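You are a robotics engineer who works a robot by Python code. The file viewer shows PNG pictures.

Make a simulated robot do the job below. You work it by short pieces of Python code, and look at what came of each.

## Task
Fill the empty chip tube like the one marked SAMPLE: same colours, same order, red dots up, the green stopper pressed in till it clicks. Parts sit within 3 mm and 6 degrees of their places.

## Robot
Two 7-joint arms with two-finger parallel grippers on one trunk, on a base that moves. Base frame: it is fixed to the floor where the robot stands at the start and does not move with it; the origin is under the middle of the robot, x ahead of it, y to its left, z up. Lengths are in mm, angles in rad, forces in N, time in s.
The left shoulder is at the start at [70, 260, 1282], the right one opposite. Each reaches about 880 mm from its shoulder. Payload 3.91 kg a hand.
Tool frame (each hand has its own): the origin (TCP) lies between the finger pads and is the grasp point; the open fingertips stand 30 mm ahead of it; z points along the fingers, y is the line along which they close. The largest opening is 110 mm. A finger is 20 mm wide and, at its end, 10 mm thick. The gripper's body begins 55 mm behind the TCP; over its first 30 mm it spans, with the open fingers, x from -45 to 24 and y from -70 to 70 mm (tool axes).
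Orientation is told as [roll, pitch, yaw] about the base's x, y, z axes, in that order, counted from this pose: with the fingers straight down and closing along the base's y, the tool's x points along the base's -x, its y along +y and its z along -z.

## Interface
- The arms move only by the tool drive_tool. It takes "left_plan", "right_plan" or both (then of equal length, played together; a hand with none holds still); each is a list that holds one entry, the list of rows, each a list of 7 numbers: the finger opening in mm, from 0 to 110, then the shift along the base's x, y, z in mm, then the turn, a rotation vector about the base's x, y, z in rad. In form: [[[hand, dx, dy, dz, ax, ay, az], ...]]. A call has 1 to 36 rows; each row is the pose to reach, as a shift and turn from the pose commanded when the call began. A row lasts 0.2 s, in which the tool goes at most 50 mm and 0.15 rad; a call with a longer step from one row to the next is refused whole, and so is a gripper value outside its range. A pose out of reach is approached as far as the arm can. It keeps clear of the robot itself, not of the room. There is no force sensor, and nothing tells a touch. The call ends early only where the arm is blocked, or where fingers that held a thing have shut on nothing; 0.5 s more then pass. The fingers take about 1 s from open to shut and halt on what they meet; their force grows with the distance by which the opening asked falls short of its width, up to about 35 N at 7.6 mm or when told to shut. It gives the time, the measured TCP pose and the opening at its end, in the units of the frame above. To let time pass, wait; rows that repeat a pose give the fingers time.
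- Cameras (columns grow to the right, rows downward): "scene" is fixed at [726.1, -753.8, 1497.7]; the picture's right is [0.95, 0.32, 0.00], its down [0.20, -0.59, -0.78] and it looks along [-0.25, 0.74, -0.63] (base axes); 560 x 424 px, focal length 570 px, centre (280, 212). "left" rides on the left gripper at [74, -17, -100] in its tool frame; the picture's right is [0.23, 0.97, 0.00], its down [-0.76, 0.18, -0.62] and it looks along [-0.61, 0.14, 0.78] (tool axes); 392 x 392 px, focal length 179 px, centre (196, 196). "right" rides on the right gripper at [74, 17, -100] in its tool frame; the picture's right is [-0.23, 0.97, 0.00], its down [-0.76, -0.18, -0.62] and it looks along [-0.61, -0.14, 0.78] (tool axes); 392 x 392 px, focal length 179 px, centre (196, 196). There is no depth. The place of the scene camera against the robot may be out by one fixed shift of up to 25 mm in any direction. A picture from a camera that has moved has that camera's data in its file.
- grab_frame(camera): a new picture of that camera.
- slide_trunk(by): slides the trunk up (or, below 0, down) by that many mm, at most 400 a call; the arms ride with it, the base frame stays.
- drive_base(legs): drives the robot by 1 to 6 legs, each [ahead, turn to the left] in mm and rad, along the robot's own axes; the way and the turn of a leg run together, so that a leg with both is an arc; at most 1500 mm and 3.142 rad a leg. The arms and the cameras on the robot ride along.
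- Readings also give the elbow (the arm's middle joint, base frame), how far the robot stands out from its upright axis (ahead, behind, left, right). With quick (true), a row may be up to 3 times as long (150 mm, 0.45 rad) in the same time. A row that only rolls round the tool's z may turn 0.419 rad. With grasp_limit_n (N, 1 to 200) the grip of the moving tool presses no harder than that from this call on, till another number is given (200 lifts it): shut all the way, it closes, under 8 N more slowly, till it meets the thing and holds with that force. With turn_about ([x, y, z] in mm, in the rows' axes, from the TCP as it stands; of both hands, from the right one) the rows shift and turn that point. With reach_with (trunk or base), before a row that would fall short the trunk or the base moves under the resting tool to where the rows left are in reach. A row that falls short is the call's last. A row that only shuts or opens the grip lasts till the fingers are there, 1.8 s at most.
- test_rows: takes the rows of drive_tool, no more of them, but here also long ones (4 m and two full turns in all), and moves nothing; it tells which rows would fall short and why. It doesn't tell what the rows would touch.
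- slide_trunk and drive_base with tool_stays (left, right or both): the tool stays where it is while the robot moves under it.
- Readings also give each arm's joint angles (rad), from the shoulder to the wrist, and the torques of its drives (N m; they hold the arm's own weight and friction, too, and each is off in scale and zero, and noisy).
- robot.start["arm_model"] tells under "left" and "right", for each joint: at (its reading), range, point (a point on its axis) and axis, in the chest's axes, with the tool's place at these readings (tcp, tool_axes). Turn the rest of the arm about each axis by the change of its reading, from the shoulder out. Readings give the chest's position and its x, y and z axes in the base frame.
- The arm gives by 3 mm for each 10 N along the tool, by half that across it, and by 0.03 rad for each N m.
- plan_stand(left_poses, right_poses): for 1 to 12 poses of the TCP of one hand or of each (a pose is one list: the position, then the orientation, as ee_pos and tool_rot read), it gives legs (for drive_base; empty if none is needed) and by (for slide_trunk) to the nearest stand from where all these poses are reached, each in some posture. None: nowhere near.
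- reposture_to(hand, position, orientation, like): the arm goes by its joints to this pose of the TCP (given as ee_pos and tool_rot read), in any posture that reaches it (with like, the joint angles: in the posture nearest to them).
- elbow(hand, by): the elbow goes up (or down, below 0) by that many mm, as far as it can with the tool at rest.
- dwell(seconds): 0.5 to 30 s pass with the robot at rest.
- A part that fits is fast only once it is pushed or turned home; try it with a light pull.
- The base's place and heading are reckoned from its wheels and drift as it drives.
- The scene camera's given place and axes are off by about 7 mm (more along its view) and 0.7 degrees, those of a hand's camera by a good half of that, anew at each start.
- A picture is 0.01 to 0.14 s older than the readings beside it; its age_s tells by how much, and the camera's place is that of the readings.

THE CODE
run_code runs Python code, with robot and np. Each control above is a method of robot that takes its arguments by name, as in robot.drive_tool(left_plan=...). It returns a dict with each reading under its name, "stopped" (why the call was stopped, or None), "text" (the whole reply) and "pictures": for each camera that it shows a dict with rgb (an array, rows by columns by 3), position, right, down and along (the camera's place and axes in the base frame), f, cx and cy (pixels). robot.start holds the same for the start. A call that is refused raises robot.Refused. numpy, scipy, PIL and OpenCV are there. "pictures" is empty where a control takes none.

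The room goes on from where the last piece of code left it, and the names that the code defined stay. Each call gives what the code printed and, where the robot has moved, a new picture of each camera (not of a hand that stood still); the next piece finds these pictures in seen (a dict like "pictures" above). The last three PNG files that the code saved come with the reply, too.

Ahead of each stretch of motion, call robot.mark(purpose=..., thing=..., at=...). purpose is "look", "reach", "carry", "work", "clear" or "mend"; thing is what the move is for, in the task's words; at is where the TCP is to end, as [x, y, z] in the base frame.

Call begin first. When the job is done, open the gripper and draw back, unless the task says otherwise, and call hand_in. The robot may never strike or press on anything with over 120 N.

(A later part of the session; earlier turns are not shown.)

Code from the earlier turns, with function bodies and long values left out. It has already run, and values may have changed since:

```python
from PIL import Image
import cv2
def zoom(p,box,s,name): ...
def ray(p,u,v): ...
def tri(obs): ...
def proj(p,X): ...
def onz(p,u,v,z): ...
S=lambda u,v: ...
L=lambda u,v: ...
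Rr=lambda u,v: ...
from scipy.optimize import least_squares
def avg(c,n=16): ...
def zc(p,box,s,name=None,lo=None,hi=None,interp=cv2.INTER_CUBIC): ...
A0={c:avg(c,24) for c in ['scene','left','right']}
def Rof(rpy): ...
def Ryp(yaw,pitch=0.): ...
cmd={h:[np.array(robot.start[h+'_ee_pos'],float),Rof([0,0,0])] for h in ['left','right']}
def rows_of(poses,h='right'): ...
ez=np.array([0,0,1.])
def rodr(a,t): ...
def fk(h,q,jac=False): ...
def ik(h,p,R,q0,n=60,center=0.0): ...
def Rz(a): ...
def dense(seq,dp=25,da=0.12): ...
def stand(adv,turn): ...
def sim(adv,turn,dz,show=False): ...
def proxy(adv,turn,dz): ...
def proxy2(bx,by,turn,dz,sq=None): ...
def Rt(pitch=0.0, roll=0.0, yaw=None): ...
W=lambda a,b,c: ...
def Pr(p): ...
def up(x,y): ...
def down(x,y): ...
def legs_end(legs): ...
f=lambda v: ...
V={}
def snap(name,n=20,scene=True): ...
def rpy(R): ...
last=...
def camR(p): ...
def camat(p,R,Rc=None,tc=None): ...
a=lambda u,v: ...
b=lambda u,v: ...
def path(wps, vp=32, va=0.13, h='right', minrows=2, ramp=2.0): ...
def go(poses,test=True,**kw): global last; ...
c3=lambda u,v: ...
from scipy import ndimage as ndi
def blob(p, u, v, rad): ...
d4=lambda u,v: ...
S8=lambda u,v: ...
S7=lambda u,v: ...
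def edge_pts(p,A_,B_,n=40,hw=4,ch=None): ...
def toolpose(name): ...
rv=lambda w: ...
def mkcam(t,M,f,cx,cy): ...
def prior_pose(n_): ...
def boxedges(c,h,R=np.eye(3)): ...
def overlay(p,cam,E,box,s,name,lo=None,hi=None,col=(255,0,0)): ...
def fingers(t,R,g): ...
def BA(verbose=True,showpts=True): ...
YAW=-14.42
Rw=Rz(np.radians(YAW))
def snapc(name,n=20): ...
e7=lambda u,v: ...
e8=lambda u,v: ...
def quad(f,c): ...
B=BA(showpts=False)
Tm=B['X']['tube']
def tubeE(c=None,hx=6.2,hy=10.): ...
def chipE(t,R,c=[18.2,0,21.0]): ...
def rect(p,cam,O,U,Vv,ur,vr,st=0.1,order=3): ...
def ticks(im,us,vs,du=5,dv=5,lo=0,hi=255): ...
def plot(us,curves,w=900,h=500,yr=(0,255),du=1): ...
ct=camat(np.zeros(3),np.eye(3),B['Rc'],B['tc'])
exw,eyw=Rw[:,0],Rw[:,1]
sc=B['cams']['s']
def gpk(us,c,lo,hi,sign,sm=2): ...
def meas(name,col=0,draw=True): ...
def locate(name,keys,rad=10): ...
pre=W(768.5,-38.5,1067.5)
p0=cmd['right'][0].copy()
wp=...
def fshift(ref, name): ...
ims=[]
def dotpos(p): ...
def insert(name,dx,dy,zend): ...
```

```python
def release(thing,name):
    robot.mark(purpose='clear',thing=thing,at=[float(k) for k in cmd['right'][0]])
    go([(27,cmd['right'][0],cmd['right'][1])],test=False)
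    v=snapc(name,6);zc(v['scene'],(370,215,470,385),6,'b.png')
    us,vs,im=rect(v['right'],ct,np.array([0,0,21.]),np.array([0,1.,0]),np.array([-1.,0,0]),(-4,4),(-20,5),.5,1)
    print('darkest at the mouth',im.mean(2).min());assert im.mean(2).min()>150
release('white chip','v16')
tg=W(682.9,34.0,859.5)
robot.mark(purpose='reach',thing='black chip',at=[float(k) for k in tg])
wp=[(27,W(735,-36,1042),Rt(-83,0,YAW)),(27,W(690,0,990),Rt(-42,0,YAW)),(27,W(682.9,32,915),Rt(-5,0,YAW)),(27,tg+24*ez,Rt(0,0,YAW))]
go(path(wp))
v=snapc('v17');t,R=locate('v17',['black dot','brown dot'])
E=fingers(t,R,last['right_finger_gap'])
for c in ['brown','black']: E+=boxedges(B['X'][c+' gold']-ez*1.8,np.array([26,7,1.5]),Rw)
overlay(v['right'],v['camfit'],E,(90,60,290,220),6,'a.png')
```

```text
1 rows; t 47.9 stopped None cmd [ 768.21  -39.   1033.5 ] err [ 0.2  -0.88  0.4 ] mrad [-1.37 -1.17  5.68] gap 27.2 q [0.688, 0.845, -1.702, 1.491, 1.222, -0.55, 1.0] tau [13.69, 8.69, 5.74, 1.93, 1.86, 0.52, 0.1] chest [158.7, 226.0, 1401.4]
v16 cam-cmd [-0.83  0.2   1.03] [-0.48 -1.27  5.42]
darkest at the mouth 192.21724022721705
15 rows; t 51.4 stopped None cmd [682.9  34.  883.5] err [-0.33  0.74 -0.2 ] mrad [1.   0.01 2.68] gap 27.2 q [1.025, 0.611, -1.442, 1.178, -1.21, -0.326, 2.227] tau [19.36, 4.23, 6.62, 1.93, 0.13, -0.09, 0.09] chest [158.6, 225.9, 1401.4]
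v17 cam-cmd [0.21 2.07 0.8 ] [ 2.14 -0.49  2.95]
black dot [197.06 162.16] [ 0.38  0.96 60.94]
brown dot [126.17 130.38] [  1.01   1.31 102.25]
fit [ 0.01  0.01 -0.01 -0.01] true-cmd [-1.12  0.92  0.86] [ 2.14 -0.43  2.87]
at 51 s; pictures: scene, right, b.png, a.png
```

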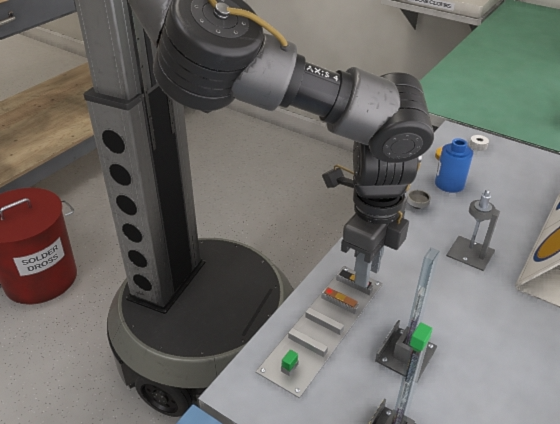

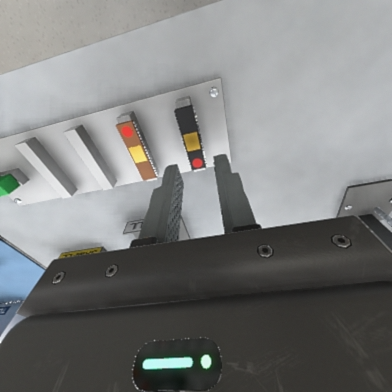

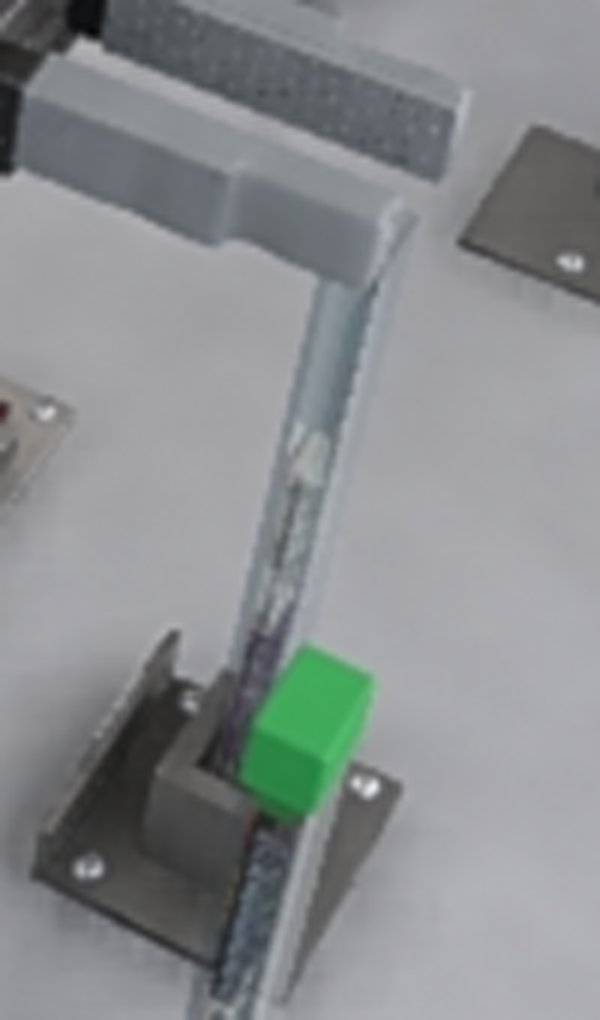

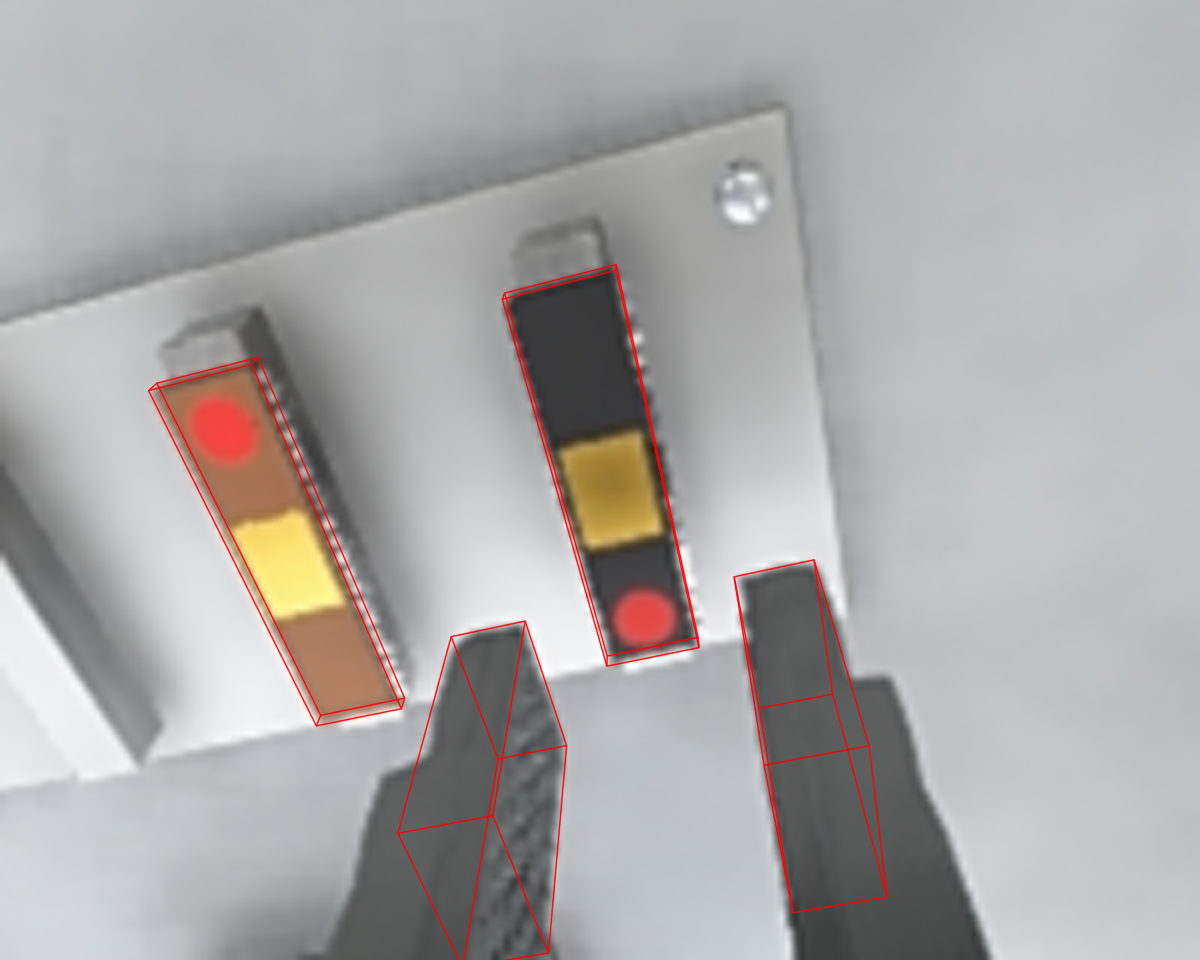

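```python
tg=W(683.2,33.85,858.9)
go(path([(27,tg,Rt(0,0,YAW))],vp=15))
v=snapc('v18');t,R=locate('v18',['black dot','brown dot'],14)
d=R.T@(B['X']['black dot']-t);print('in tool',d,R.T@(B['X']['black gold']-t))
assert abs(d[1])<1.0 and abs(d[2]-20.7)<1.5
r=go([(0,cmd['right'][0],cmd['right'][1])],test=False,grasp_limit_n=10)
v=snapc('v19');dp=dotpos(v['right']);print('dot',dp)
ims=[]
for n_ in ['v14','v18','v19']:
    us,vs,im=rect(V[n_]['right'],ct,np.array([0,0,21.]),np.array([0,1.,0]),np.array([-1.,0,0]),(-16,16),(-55,12),.08);ims.append(ticks(im,us,vs))
Image.fromarray(np.hstack(ims)).save('b.png')
assert 14<r['right_finger_gap']<16.5 and abs(dp[0])<.7 and -1<dp[1]<2.5
pre=W(768.2+20.6-d[2],-38.6,1067.7-dp[1])
robot.mark(purpose='carry',thing='black chip',at=[float(k) for k in W(768.3,-38.6,1034)])
p0=cmd['right'][0].copy()
wp=[(0,p0+25*ez,Rt(0,0,YAW)),(0,W(687,15,980),Rt(-28,0,YAW)),(0,W(715,-21,1062),Rt(-63,0,YAW)),(0,W(758,-37,1082),Rt(-86,0,YAW)),(0,pre,Rt(-90,0,YAW))]
go(path(wp))
v=snapc('v20');meas('v20');print(fshift('v9','v20'))
```

```text
4 rows; t 52.6 stopped None cmd [683.2   33.85 858.9 ] err [-0.76  0.97 -1.1 ] mrad [ 1.02 -1.99  1.68] gap 27.2 q [0.991, 0.581, -1.454, 1.101, -1.148, -0.323, 2.171] tau [19.6, 3.27, 5.82, 1.28, 0.15, 0.09, -0.02] chest [158.7, 226.0, 1401.4]
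v18 cam-cmd [-1.1   0.92  0.26] [ 2.56 -2.68  1.89]
black dot [198.31 178.14] [ 0.12  1.48 79.38]
brown dot [115.89 143.54] [  1.15   2.15 133.69]
fit [ 0.01  0.01 -0.01 -0.02] true-cmd [-2.24  0.69  0.64] [ 2.59 -2.67  1.76]
in tool [-2.07  0.11 20.63] [17.27 -0.14 20.67]
1 rows; t 53.8 stopped None cmd [683.2   33.85 858.9 ] err [ 1.12  0.12 -0.1 ] mrad [1.   0.01 2.68] gap 15.2 q [0.991, 0.581, -1.454, 1.096, -1.148, -0.319, 2.166] tau [19.81, 3.13, 5.69, 1.17, 0.14, 0.02, 0.0] chest [158.7, 226.1, 1401.4]
v19 cam-cmd [ 0.86  1.55 -0.44] [1.7  0.13 3.49]
dot [-0.11  1.62]
16 rows; t 57.5 stopped None cmd [ 768.17  -38.6  1066.08] err [ 0.73 -0.42 -0.68] mrad [2.83 2.53 5.68] gap 15.1 q [0.656, 0.899, -1.573, 1.621, 1.164, -0.557, 0.911] tau [13.92, 8.79, 6.48, 2.2, 1.62, 0.52, 0.02] chest [159.7, 226.3, 1401.6]
v20 cam-cmd [-1.57  0.97  0.04] [2.74 3.38 4.96]
{'tube low': [-11.11, 10.25], 'tube up': [-11.03, 10.3], 'chip low': [-6.52, 6.64], 'chip up': [-6.73, 6.59]}
scene: tube front -5.69 chip low -2.30 chip up -2.20
[('step', np.float64(-0.95)), ('tip', np.float64(-1.25)), ('root', np.float64(-1.0))]
at 58 s; pictures: scene, right, b.png, a.png
```

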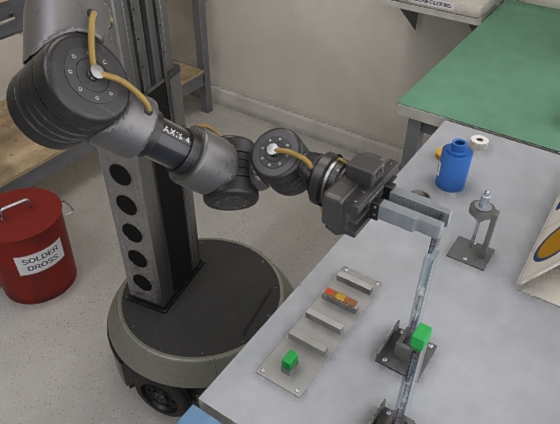

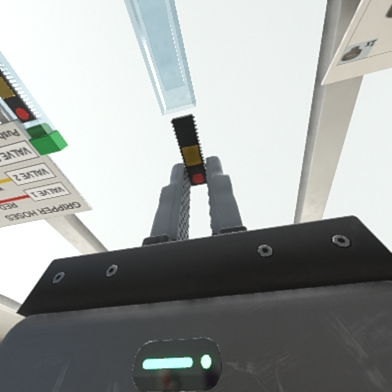

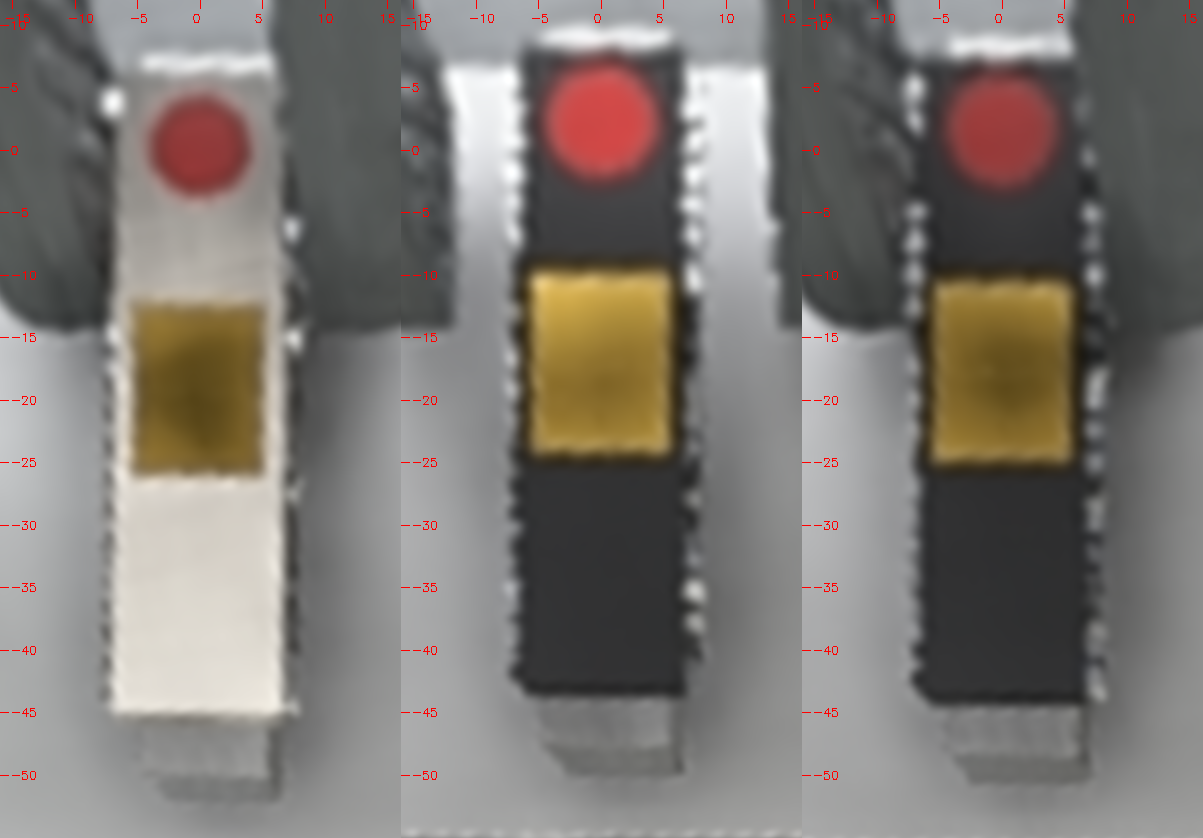

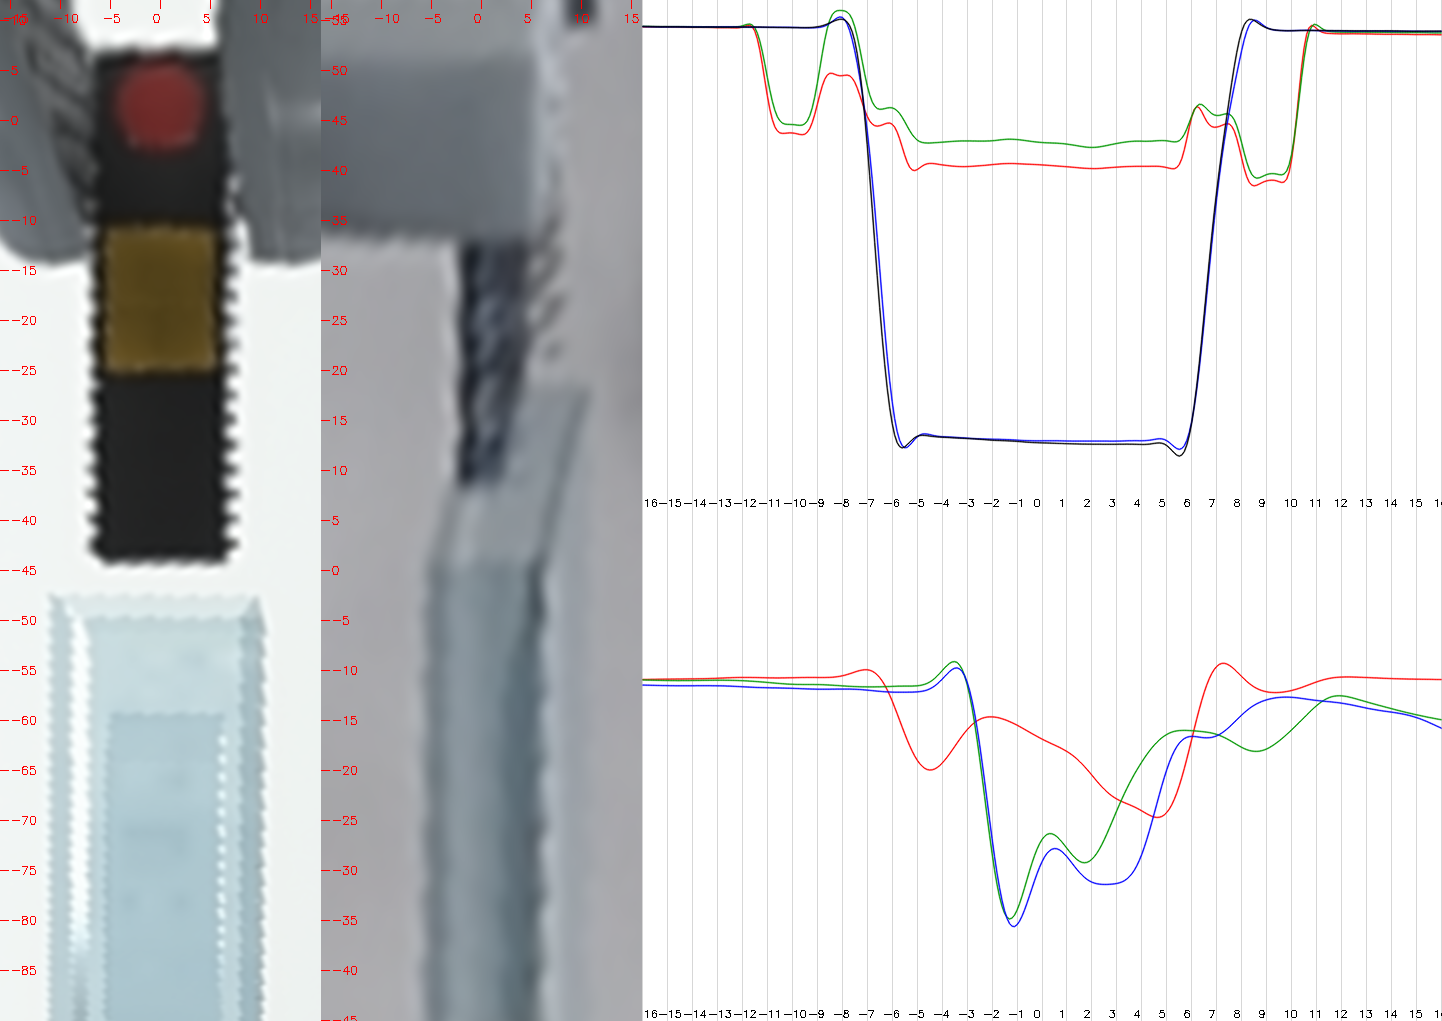

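```python
insert('v20',0.1,-0.25,1033.3)
```

```text
4 rows; t 58.7 stopped None cmd [ 768.27  -38.85 1056.58] err [ 1.24 -0.53  0.02] mrad [1.55 2.33 2.68] gap 15.1 q [0.661, 0.885, -1.599, 1.583, 1.173, -0.552, 0.937] tau [13.55, 8.76, 6.22, 2.4, 1.8, 0.7, 0.04] chest [160.1, 226.2, 1401.5]
dot [-0.03  1.44] [-0.03  1.44]
v20a cam-cmd [ 0.49  0.89 -0.85] [1.11 3.52 4.01]
{'tube low': [-10.62, 10.81], 'tube up': [-10.56, 10.87], 'chip low': [-6.58, 6.75], 'chip up': [-6.73, 6.6]}
scene: tube front -5.04 chip low -1.13 chip up -1.16
6 rows; t 60.2 stopped None cmd [ 768.27  -39.05 1033.3 ] err [ 0.43  0.39 -0.7 ] mrad [3.02 3.73 4.68] gap 15.1 q [0.628, 0.846, -1.593, 1.499, 1.173, -0.517, 0.976] tau [13.26, 8.62, 5.99, 2.08, 1.86, 0.65, 0.04] chest [160.0, 226.2, 1401.5]
v20b cam-cmd [-0.15  1.48  0.3 ] [-0.13  4.05  4.68]
{'tube low': [-10.9, 10.55], 'tube up': [-10.84, 10.63], 'chip low': [-6.69, 7.4], 'chip up': [-6.7, 6.6]}
scene: tube front -5.60 chip low -1.88 chip up -2.03
dot [-0.02  1.44]
at 60 s; pictures: scene, right, a.png
```

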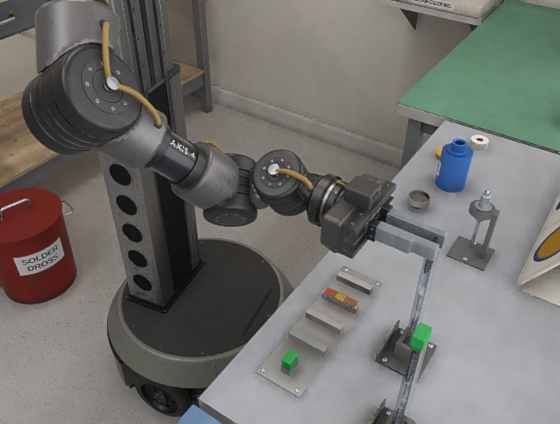

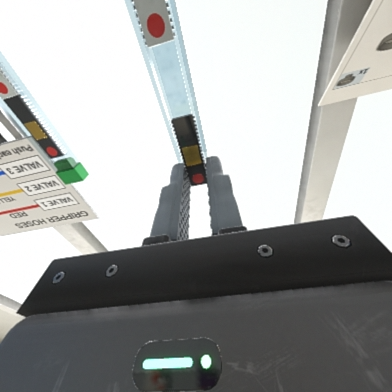

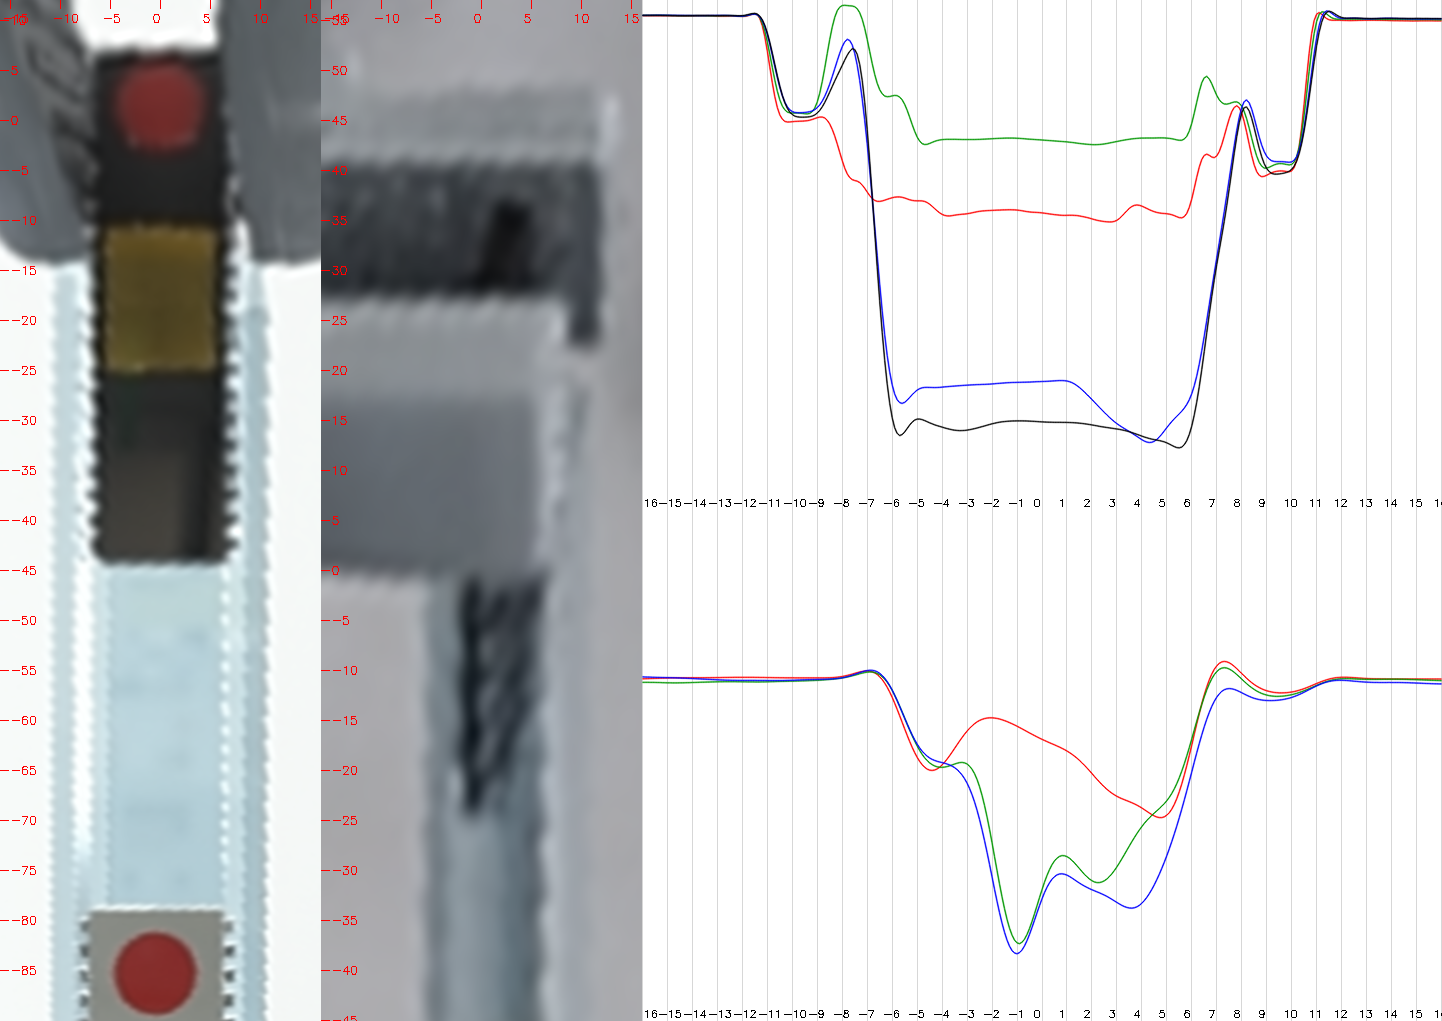

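```python
release('black chip','v21')
def green(p):
    im=np.asarray(p['rgb'],float);return im[...,1]-(im[...,0]+im[...,2])/2
St=W(666.5,-153,848)
def stopE(c,R=Rw,hh=7,pl=5): return boxedges(c-hh*R[:,2],np.array([6,10.1,hh]),R)+boxedges(c-(2*hh+pl)*R[:,2],np.array([4,8,pl]),R)
ims=[]
for n_,cam in [('v4',B['cams']['v4']),('v5',B['cams']['v5']),('v12',V['v12']['camfit']),('v13',V['v13']['camfit']),('v3',B['cams']['v3']),('s',sc)]:
    p=A0['scene'] if n_=='s' else V[n_]['right']
    u=proj(cam,St-8*ez).astype(int);h=40 if n_ in('v5','v13','v4') else 20
    overlay(p,cam,stopE(St),(u[0]-h,u[1]-h,u[0]+h,u[1]+h),240//h,'t.png');ims.append(np.array(Image.open('t.png')))
Image.fromarray(np.vstack([np.hstack(ims[:3]),np.hstack(ims[3:])])).save('a.png')
us,vs,im=rect(V['v21']['right'],ct,np.array([0,0,61.]),np.array([0,1.,0]),np.array([-1.,0,0]),(-150,-100),(-90,10),.1)
us2,vs2,im2=rect(V['v21']['right'],ct,np.array([0,0,18.5]),np.array([0,1.,0]),np.array([-1.,0,0]),(-25,25),(-90,10),.1)
Image.fromarray(np.hstack([ticks(im,us,vs),ticks(im2,us2,vs2)])).save('c.png')
import os;os.remove('t.png')
```

```text
1 rows; t 60.9 stopped None cmd [ 768.27  -39.05 1033.3 ] err [0.07 0.19 0.7 ] mrad [1.83 2.11 4.68] gap 27.1 q [0.628, 0.846, -1.592, 1.503, 1.173, -0.517, 0.972] tau [12.83, 8.67, 5.82, 2.06, 1.7, 0.66, 0.09] chest [160.0, 226.2, 1401.5]
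v21 cam-cmd [-0.29  1.93  0.8 ] [-0.03  3.99  4.41]
darkest at the mouth 200.26215107808446
at 61 s; pictures: scene, right, b.png, a.png, c.png
```

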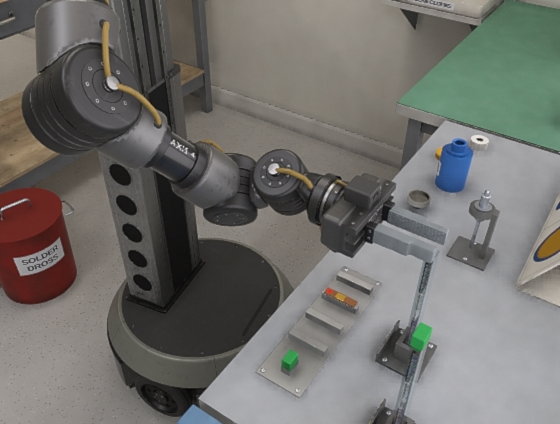

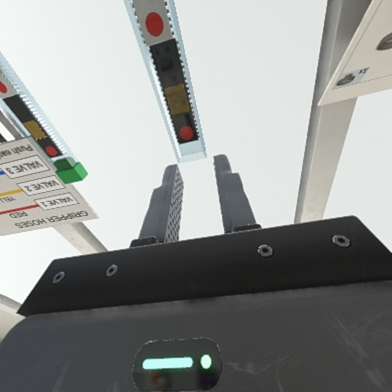

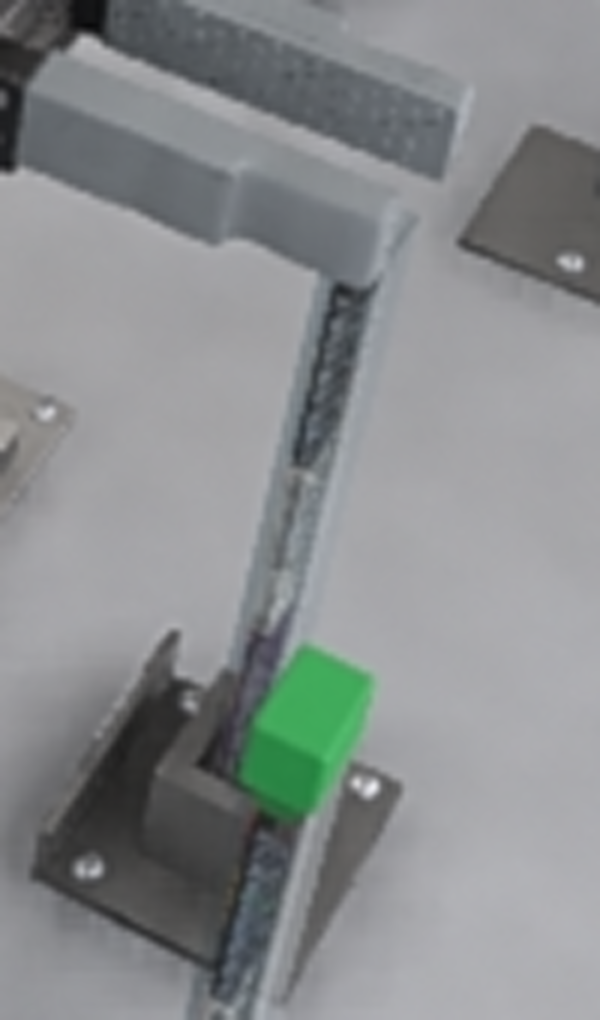

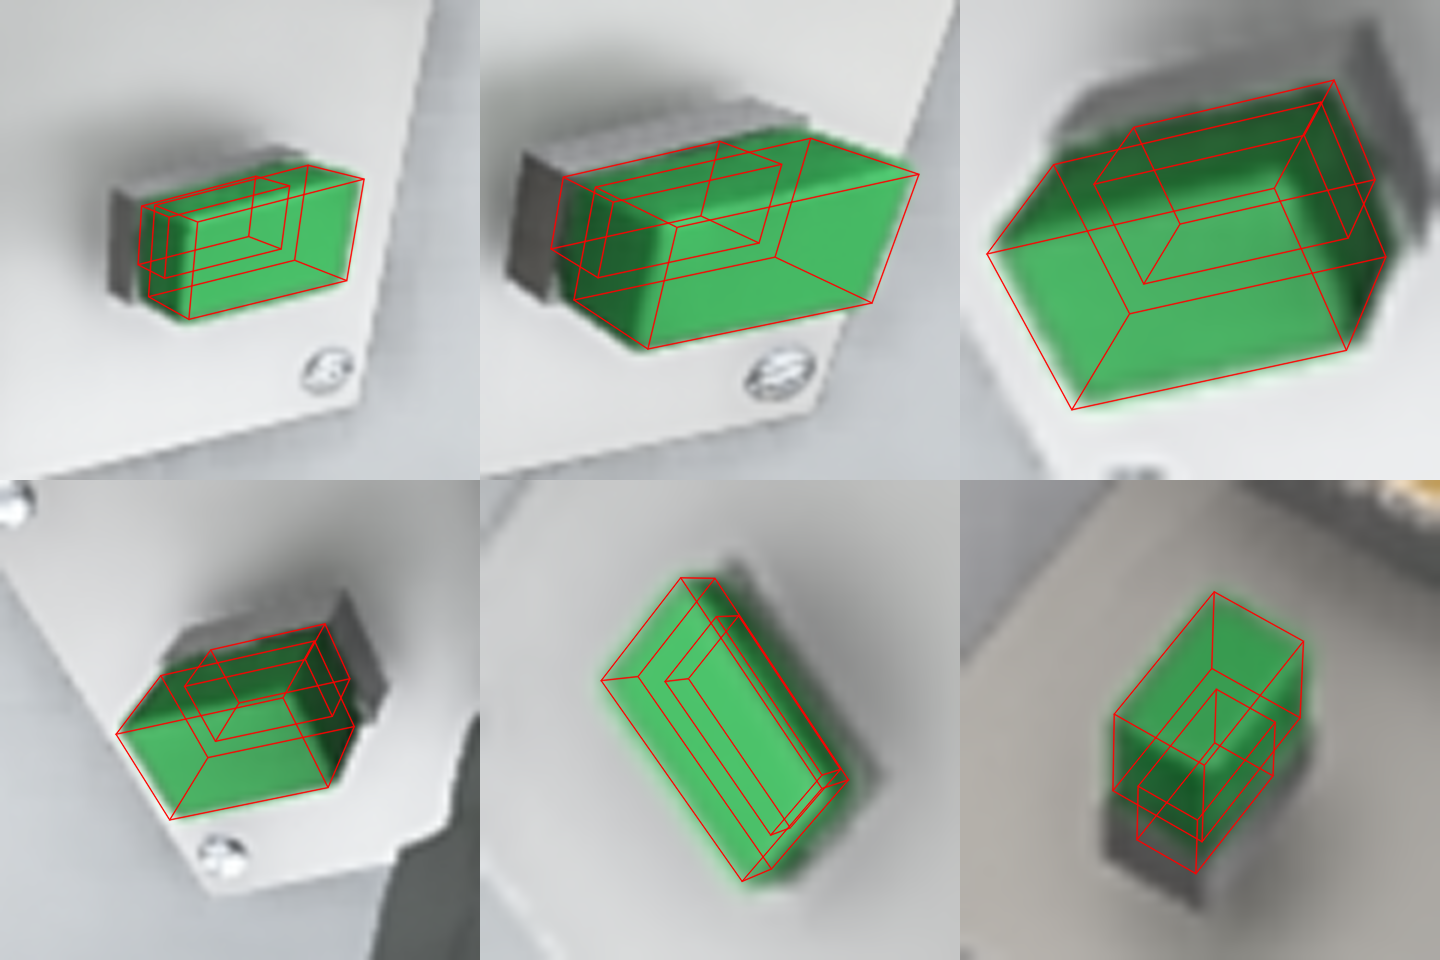

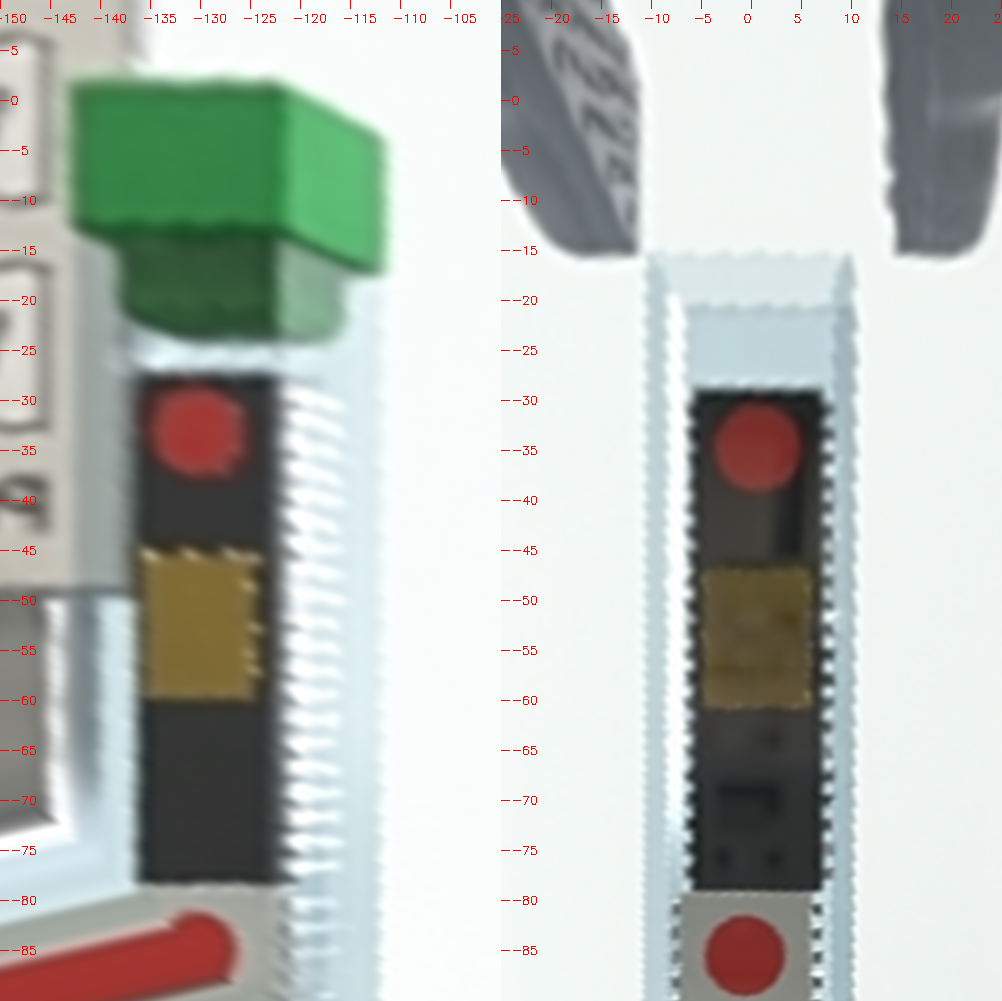

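```python
tg=W(667.0,-153.3,866.5)
robot.mark(purpose='reach',thing='green stopper',at=[float(k) for k in tg])
wp=[(29,W(735,-43,1042),Rt(-83,0,YAW)),(33,W(682,-100,990),Rt(-42,0,YAW)),(34,W(667,-151,920),Rt(-5,0,YAW)),(34,tg+22*ez,Rt(0,0,YAW))]
go(path(wp))
v=snapc('v22')
def fitbox(p,cam,c0,R,h0,free,sides=None):
    # fit the outline of a box to the green patch
    g=green(p);im=np.asarray(p['rgb'],float);g=g/(im[...,1]+10)
    corners=np.array([[a_,b_,c_] for a_ in(-1,1) for b_ in(-1,1) for c_ in(0,-2)])
    u=proj(cam,c0-h0[2]*R[:,2]).astype(int);H=34;S_=4
    x0,y0=max(u[0]-H,0),max(u[1]-H,0);sub=g[y0:u[1]+H,x0:u[0]+H]
    big=cv2.resize(sub.astype(np.float32),None,fx=S_,fy=S_,interpolation=cv2.INTER_CUBIC)
    cs,_=cv2.findContours((big>.25).astype(np.uint8),cv2.RETR_EXTERNAL,cv2.CHAIN_APPROX_NONE)
    c=(max(cs,key=len)[:,0,:]+.5)/S_+[x0,y0]
    return c[::3]
def boxres(c,cam,ctr,R,h):
    corners=np.array([[a_,b_,c_] for a_ in(-1,1) for b_ in(-1,1) for c_ in(0,-2)])
    u=proj(cam,ctr+(corners*h)@R.T)
    from scipy.spatial import ConvexHull
    eq=ConvexHull(u).equations
    return (c@eq[:,:2].T+eq[:,2]).max(1)
views=[(V['v4']['right'],B['cams']['v4']),(V['v5']['right'],B['cams']['v5']),(V['v12']['right'],V['v12']['camfit']),(V['v13']['right'],V['v13']['camfit']),(V['v3']['right'],B['cams']['v3']),(A0['scene'],sc)]
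cons=[fitbox(p,cam,St,Rw,[6,10.1,7],None) for p,cam in views]
s=least_squares(lambda x:np.concatenate([boxres(c,cam,St+W(*x[:3]),Rz(x[6]/100)@Rw,x[3:6])-x[7] for c,(p,cam) in zip(cons,views)]),[0,0,0,6,10.1,7,0,0],loss='soft_l1',f_scale=.3)
print(s.x,np.std(s.fun));St2=St+W(*s.x[:3]);hS=s.x[3:6]
c22=fitbox(v['right'],v['cam'],St2,Rw,hS,None)
t,R=v['tp'];s=least_squares(lambda x:np.r_[boxres(c22,v['cam'],St2+W(*x[:3]),Rz(x[3]/100)@Rw,hS),x[2]*3],[0,0,0,0],loss='soft_l1',f_scale=.3)
print(s.x,np.std(s.fun),'stopper - tcp',Pr(St2+W(*s.x[:3])-t))
overlay(v['right'],v['cam'],fingers(t,R,last['right_finger_gap'])+boxedges(St2+W(*s.x[:3])-hS[2]*ez,hS,Rw),(150,110,250,200),11,'a.png')
```

```text
15 rows; t 64.3 stopped None cmd [ 667.  -153.3  888.5] err [0.2  0.06 0.5 ] mrad [-1.   -0.01  2.68] gap 34.1 q [1.035, 0.939, -1.56, 1.175, -1.054, -0.122, 1.95] tau [16.41, 8.23, 6.05, 0.41, 0.13, 0.0, 0.07] chest [159.4, 227.4, 1399.8]
v22 cam-cmd [-0.23  0.63  2.04] [-0.07  0.78  1.56]
[ 0.05  0.3  -0.45  6.31 10.17  8.31  1.7  -0.25] 0.29898962893168946
[ 1.96  0.09 -2.71 -0.52] 0.8068002449248824 stopper - tcp [  1.63   0.37 -44.68]
at 64 s; pictures: scene, right, a.png
```

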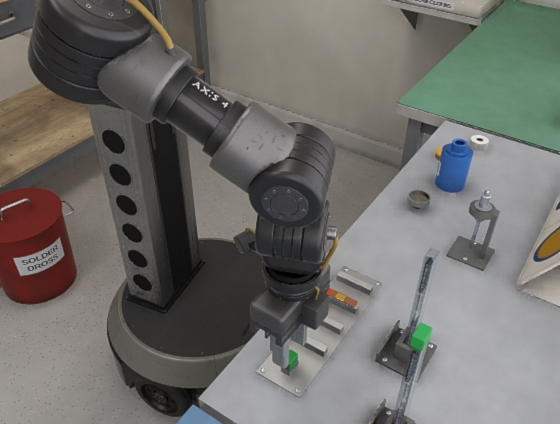

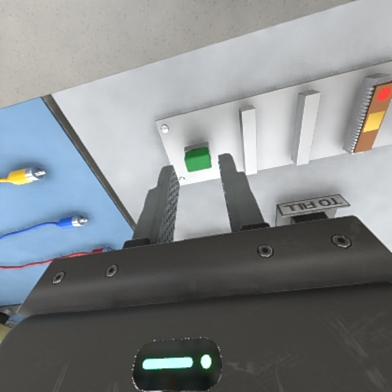

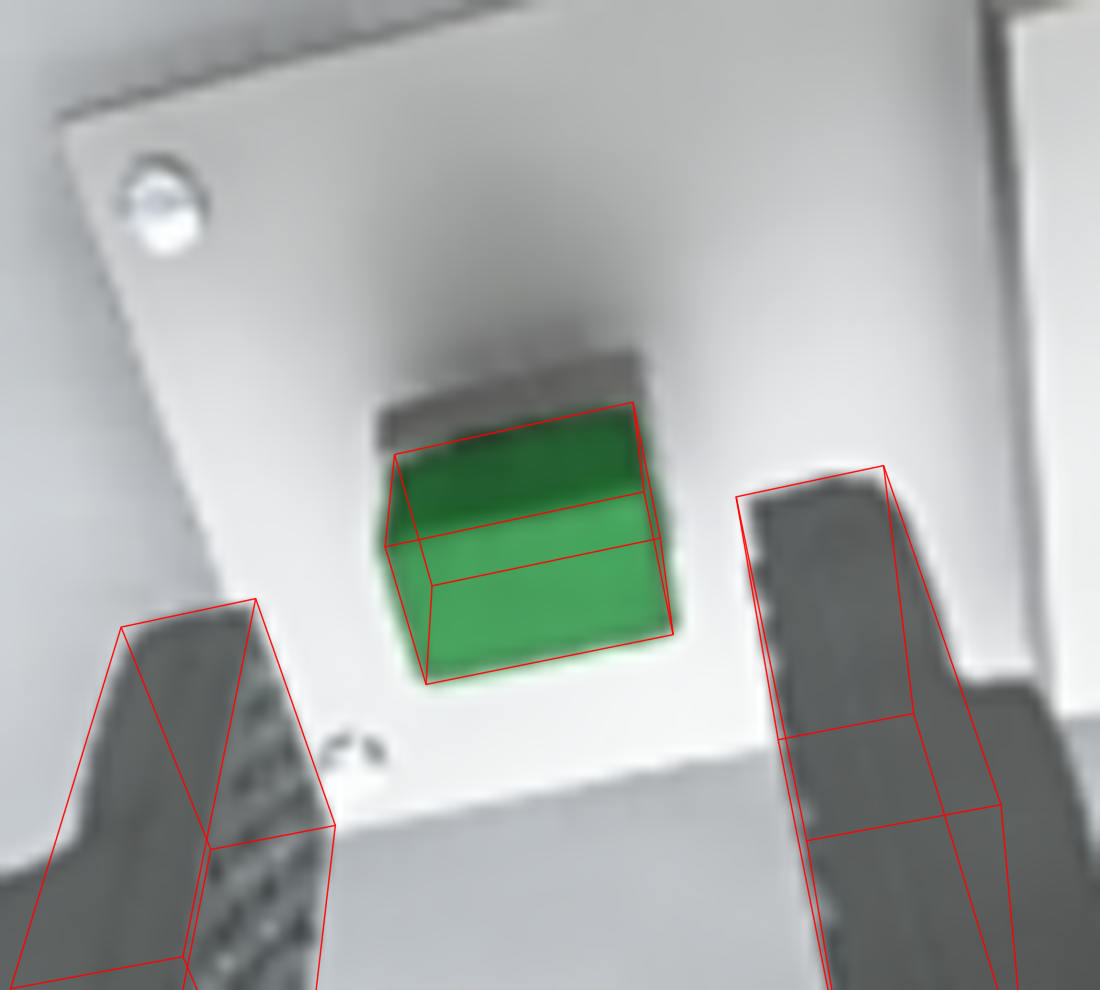

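```python
t,R=v['tp'];s=least_squares(lambda x:boxres(c22,v['cam'],St2+W(x[0],x[1],0),Rz(x[2]/100)@Rw,np.array([6.1,10.1,7.3]))-x[3],[0,0,0,0],loss='soft_l1',f_scale=.3)
d=Pr(St2+W(s.x[0],s.x[1],0)-t);print(s.x,np.std(s.fun),d)
assert np.abs(d[:2]).max()<1.5
tg=cmd['right'][0]+W(d[0],d[1]*.7,d[2]+19.0)
go(path([(31,tg,Rt(0,0,YAW))],vp=15))
v=snapc('v23');t,R=v['tp']
c23=fitbox(v['right'],v['cam'],St2,Rw,hS,None)
s=least_squares(lambda x:boxres(c23,v['cam'],St2+W(x[0],x[1],0),Rz(x[2]/100)@Rw,np.array([6.1,10.1,7.3]))-x[3],[0,0,0,0],loss='soft_l1',f_scale=.3)
d=Pr(St2+W(s.x[0],s.x[1],0)-t);print(s.x,np.std(s.fun),d)
E=fingers(t,R,last['right_finger_gap'])+boxedges(St2+W(s.x[0],s.x[1],-7.3),np.array([6.1,10.1,7.3]),Rw)
overlay(v['right'],v['cam'],E,(150,120,250,210),11,'a.png')
overlay(v['scene'],sc,E,(255,330,315,400),14,'b.png')
```

```text
[ 0.19  0.38  0.19 -0.02] 0.2728872769154566 [ -0.15   0.66 -41.97]
4 rows; t 65.7 stopped None cmd [ 666.85 -152.84  865.53] err [-0.79  0.33 -0.63] mrad [-1.   -0.01  4.68] gap 31.2 q [0.995, 0.897, -1.567, 1.098, -1.007, -0.11, 1.916] tau [16.08, 8.09, 5.1, -0.51, 0.15, -0.06, -0.01] chest [159.5, 227.3, 1399.8]
v23 cam-cmd [-0.83  2.02  0.76] [0.63 0.03 3.48]
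[-0.18 -0.3  -1.78  0.  ] 0.2596980161879852 [ -0.07  -1.17 -18.36]
at 66 s; pictures: scene, right, a.png, b.png
```

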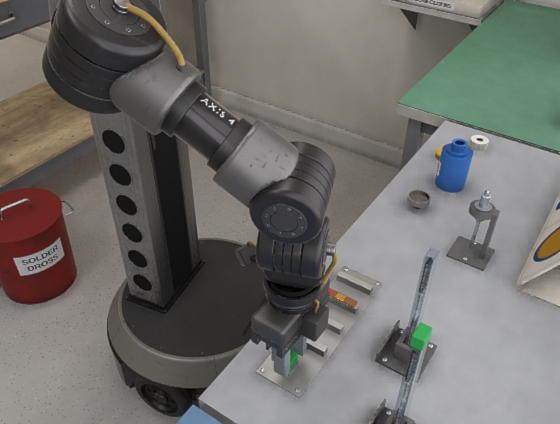

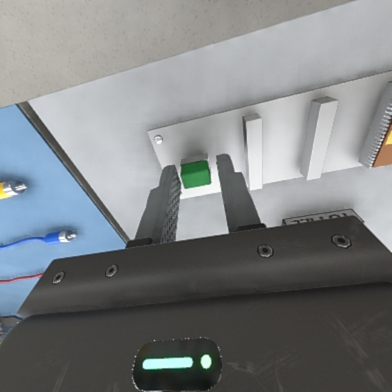

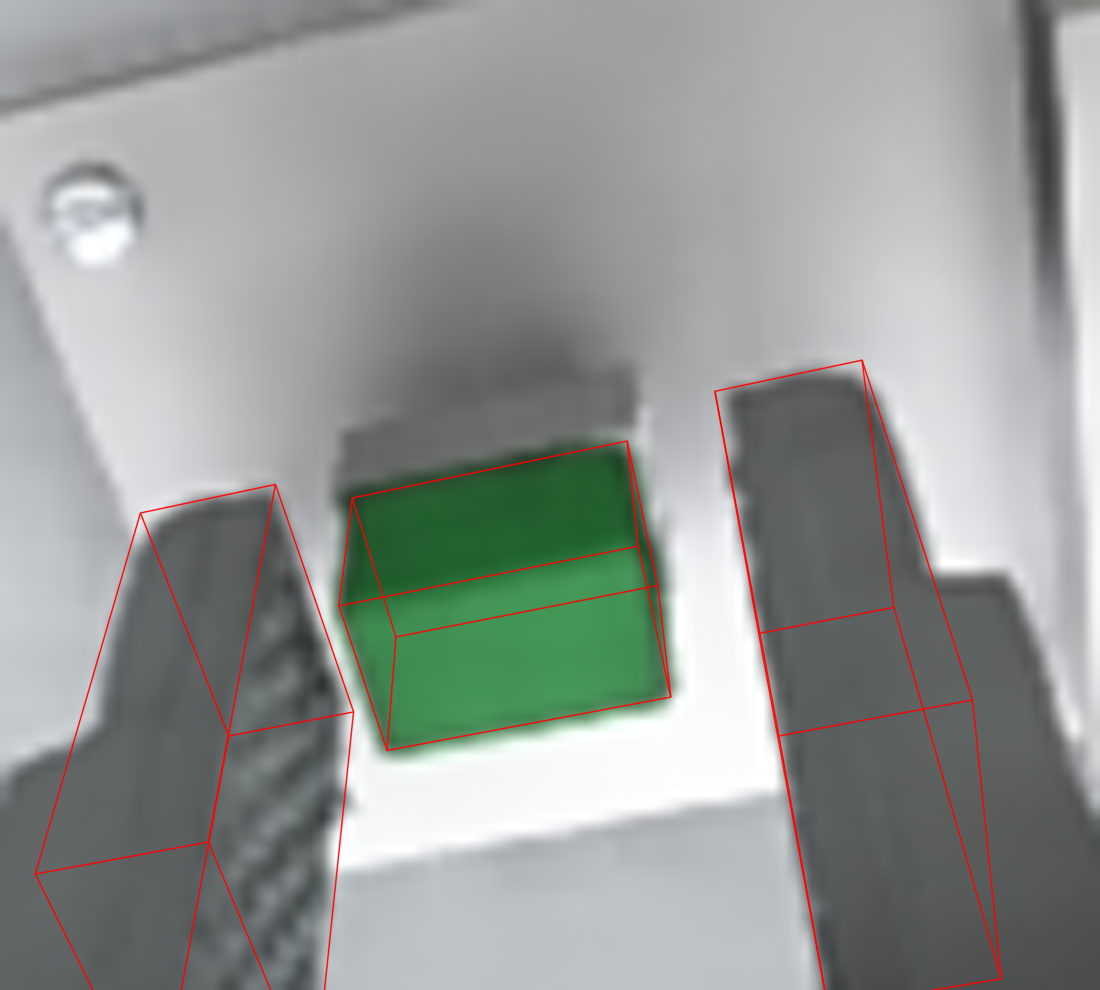

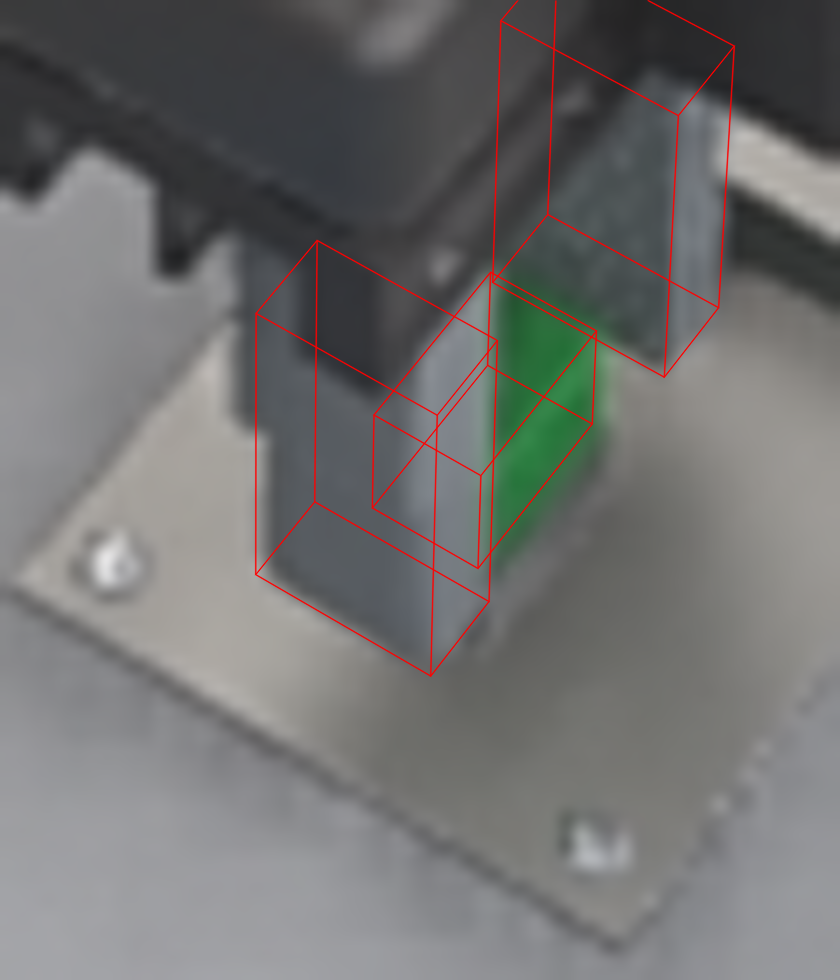

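```python
pg=cmd['right'][0]-0.8*eyw
r=go([(24,pg,cmd['right'][1]),(0,pg,cmd['right'][1])],test=False,grasp_limit_n=33)
v=snapc('v24');t,R=v['tp']
def inhand(p,z=18.4):
    Rb_=np.diag([-1.,1,-1]);c=fitbox(p,ct,np.array([0,0,z]),Rb_,[6,10,7],None);return c
E=fingers(np.zeros(3),np.eye(3),last['right_finger_gap'])+boxedges(np.array([0,0,18.4+7.3]),np.array([6.1,10.1,7.3]))
overlay(v['right'],ct,E,(150,120,250,210),11,'a.png')
```

```text
2 rows; t 66.6 stopped None cmd [ 666.86 -153.64  865.53] err [ 0.05 -0.09 -0.03] mrad [-1.   -0.01  4.68] gap 20.8 q [0.995, 0.895, -1.567, 1.089, -1.007, -0.106, 1.911] tau [16.48, 7.13, 5.41, -0.49, 0.24, -0.03, 0.05] chest [159.3, 227.4, 1399.8]
v24 cam-cmd [-0.63  2.24  1.13] [1.   0.35 2.64]
at 67 s; pictures: scene, right, a.png
```

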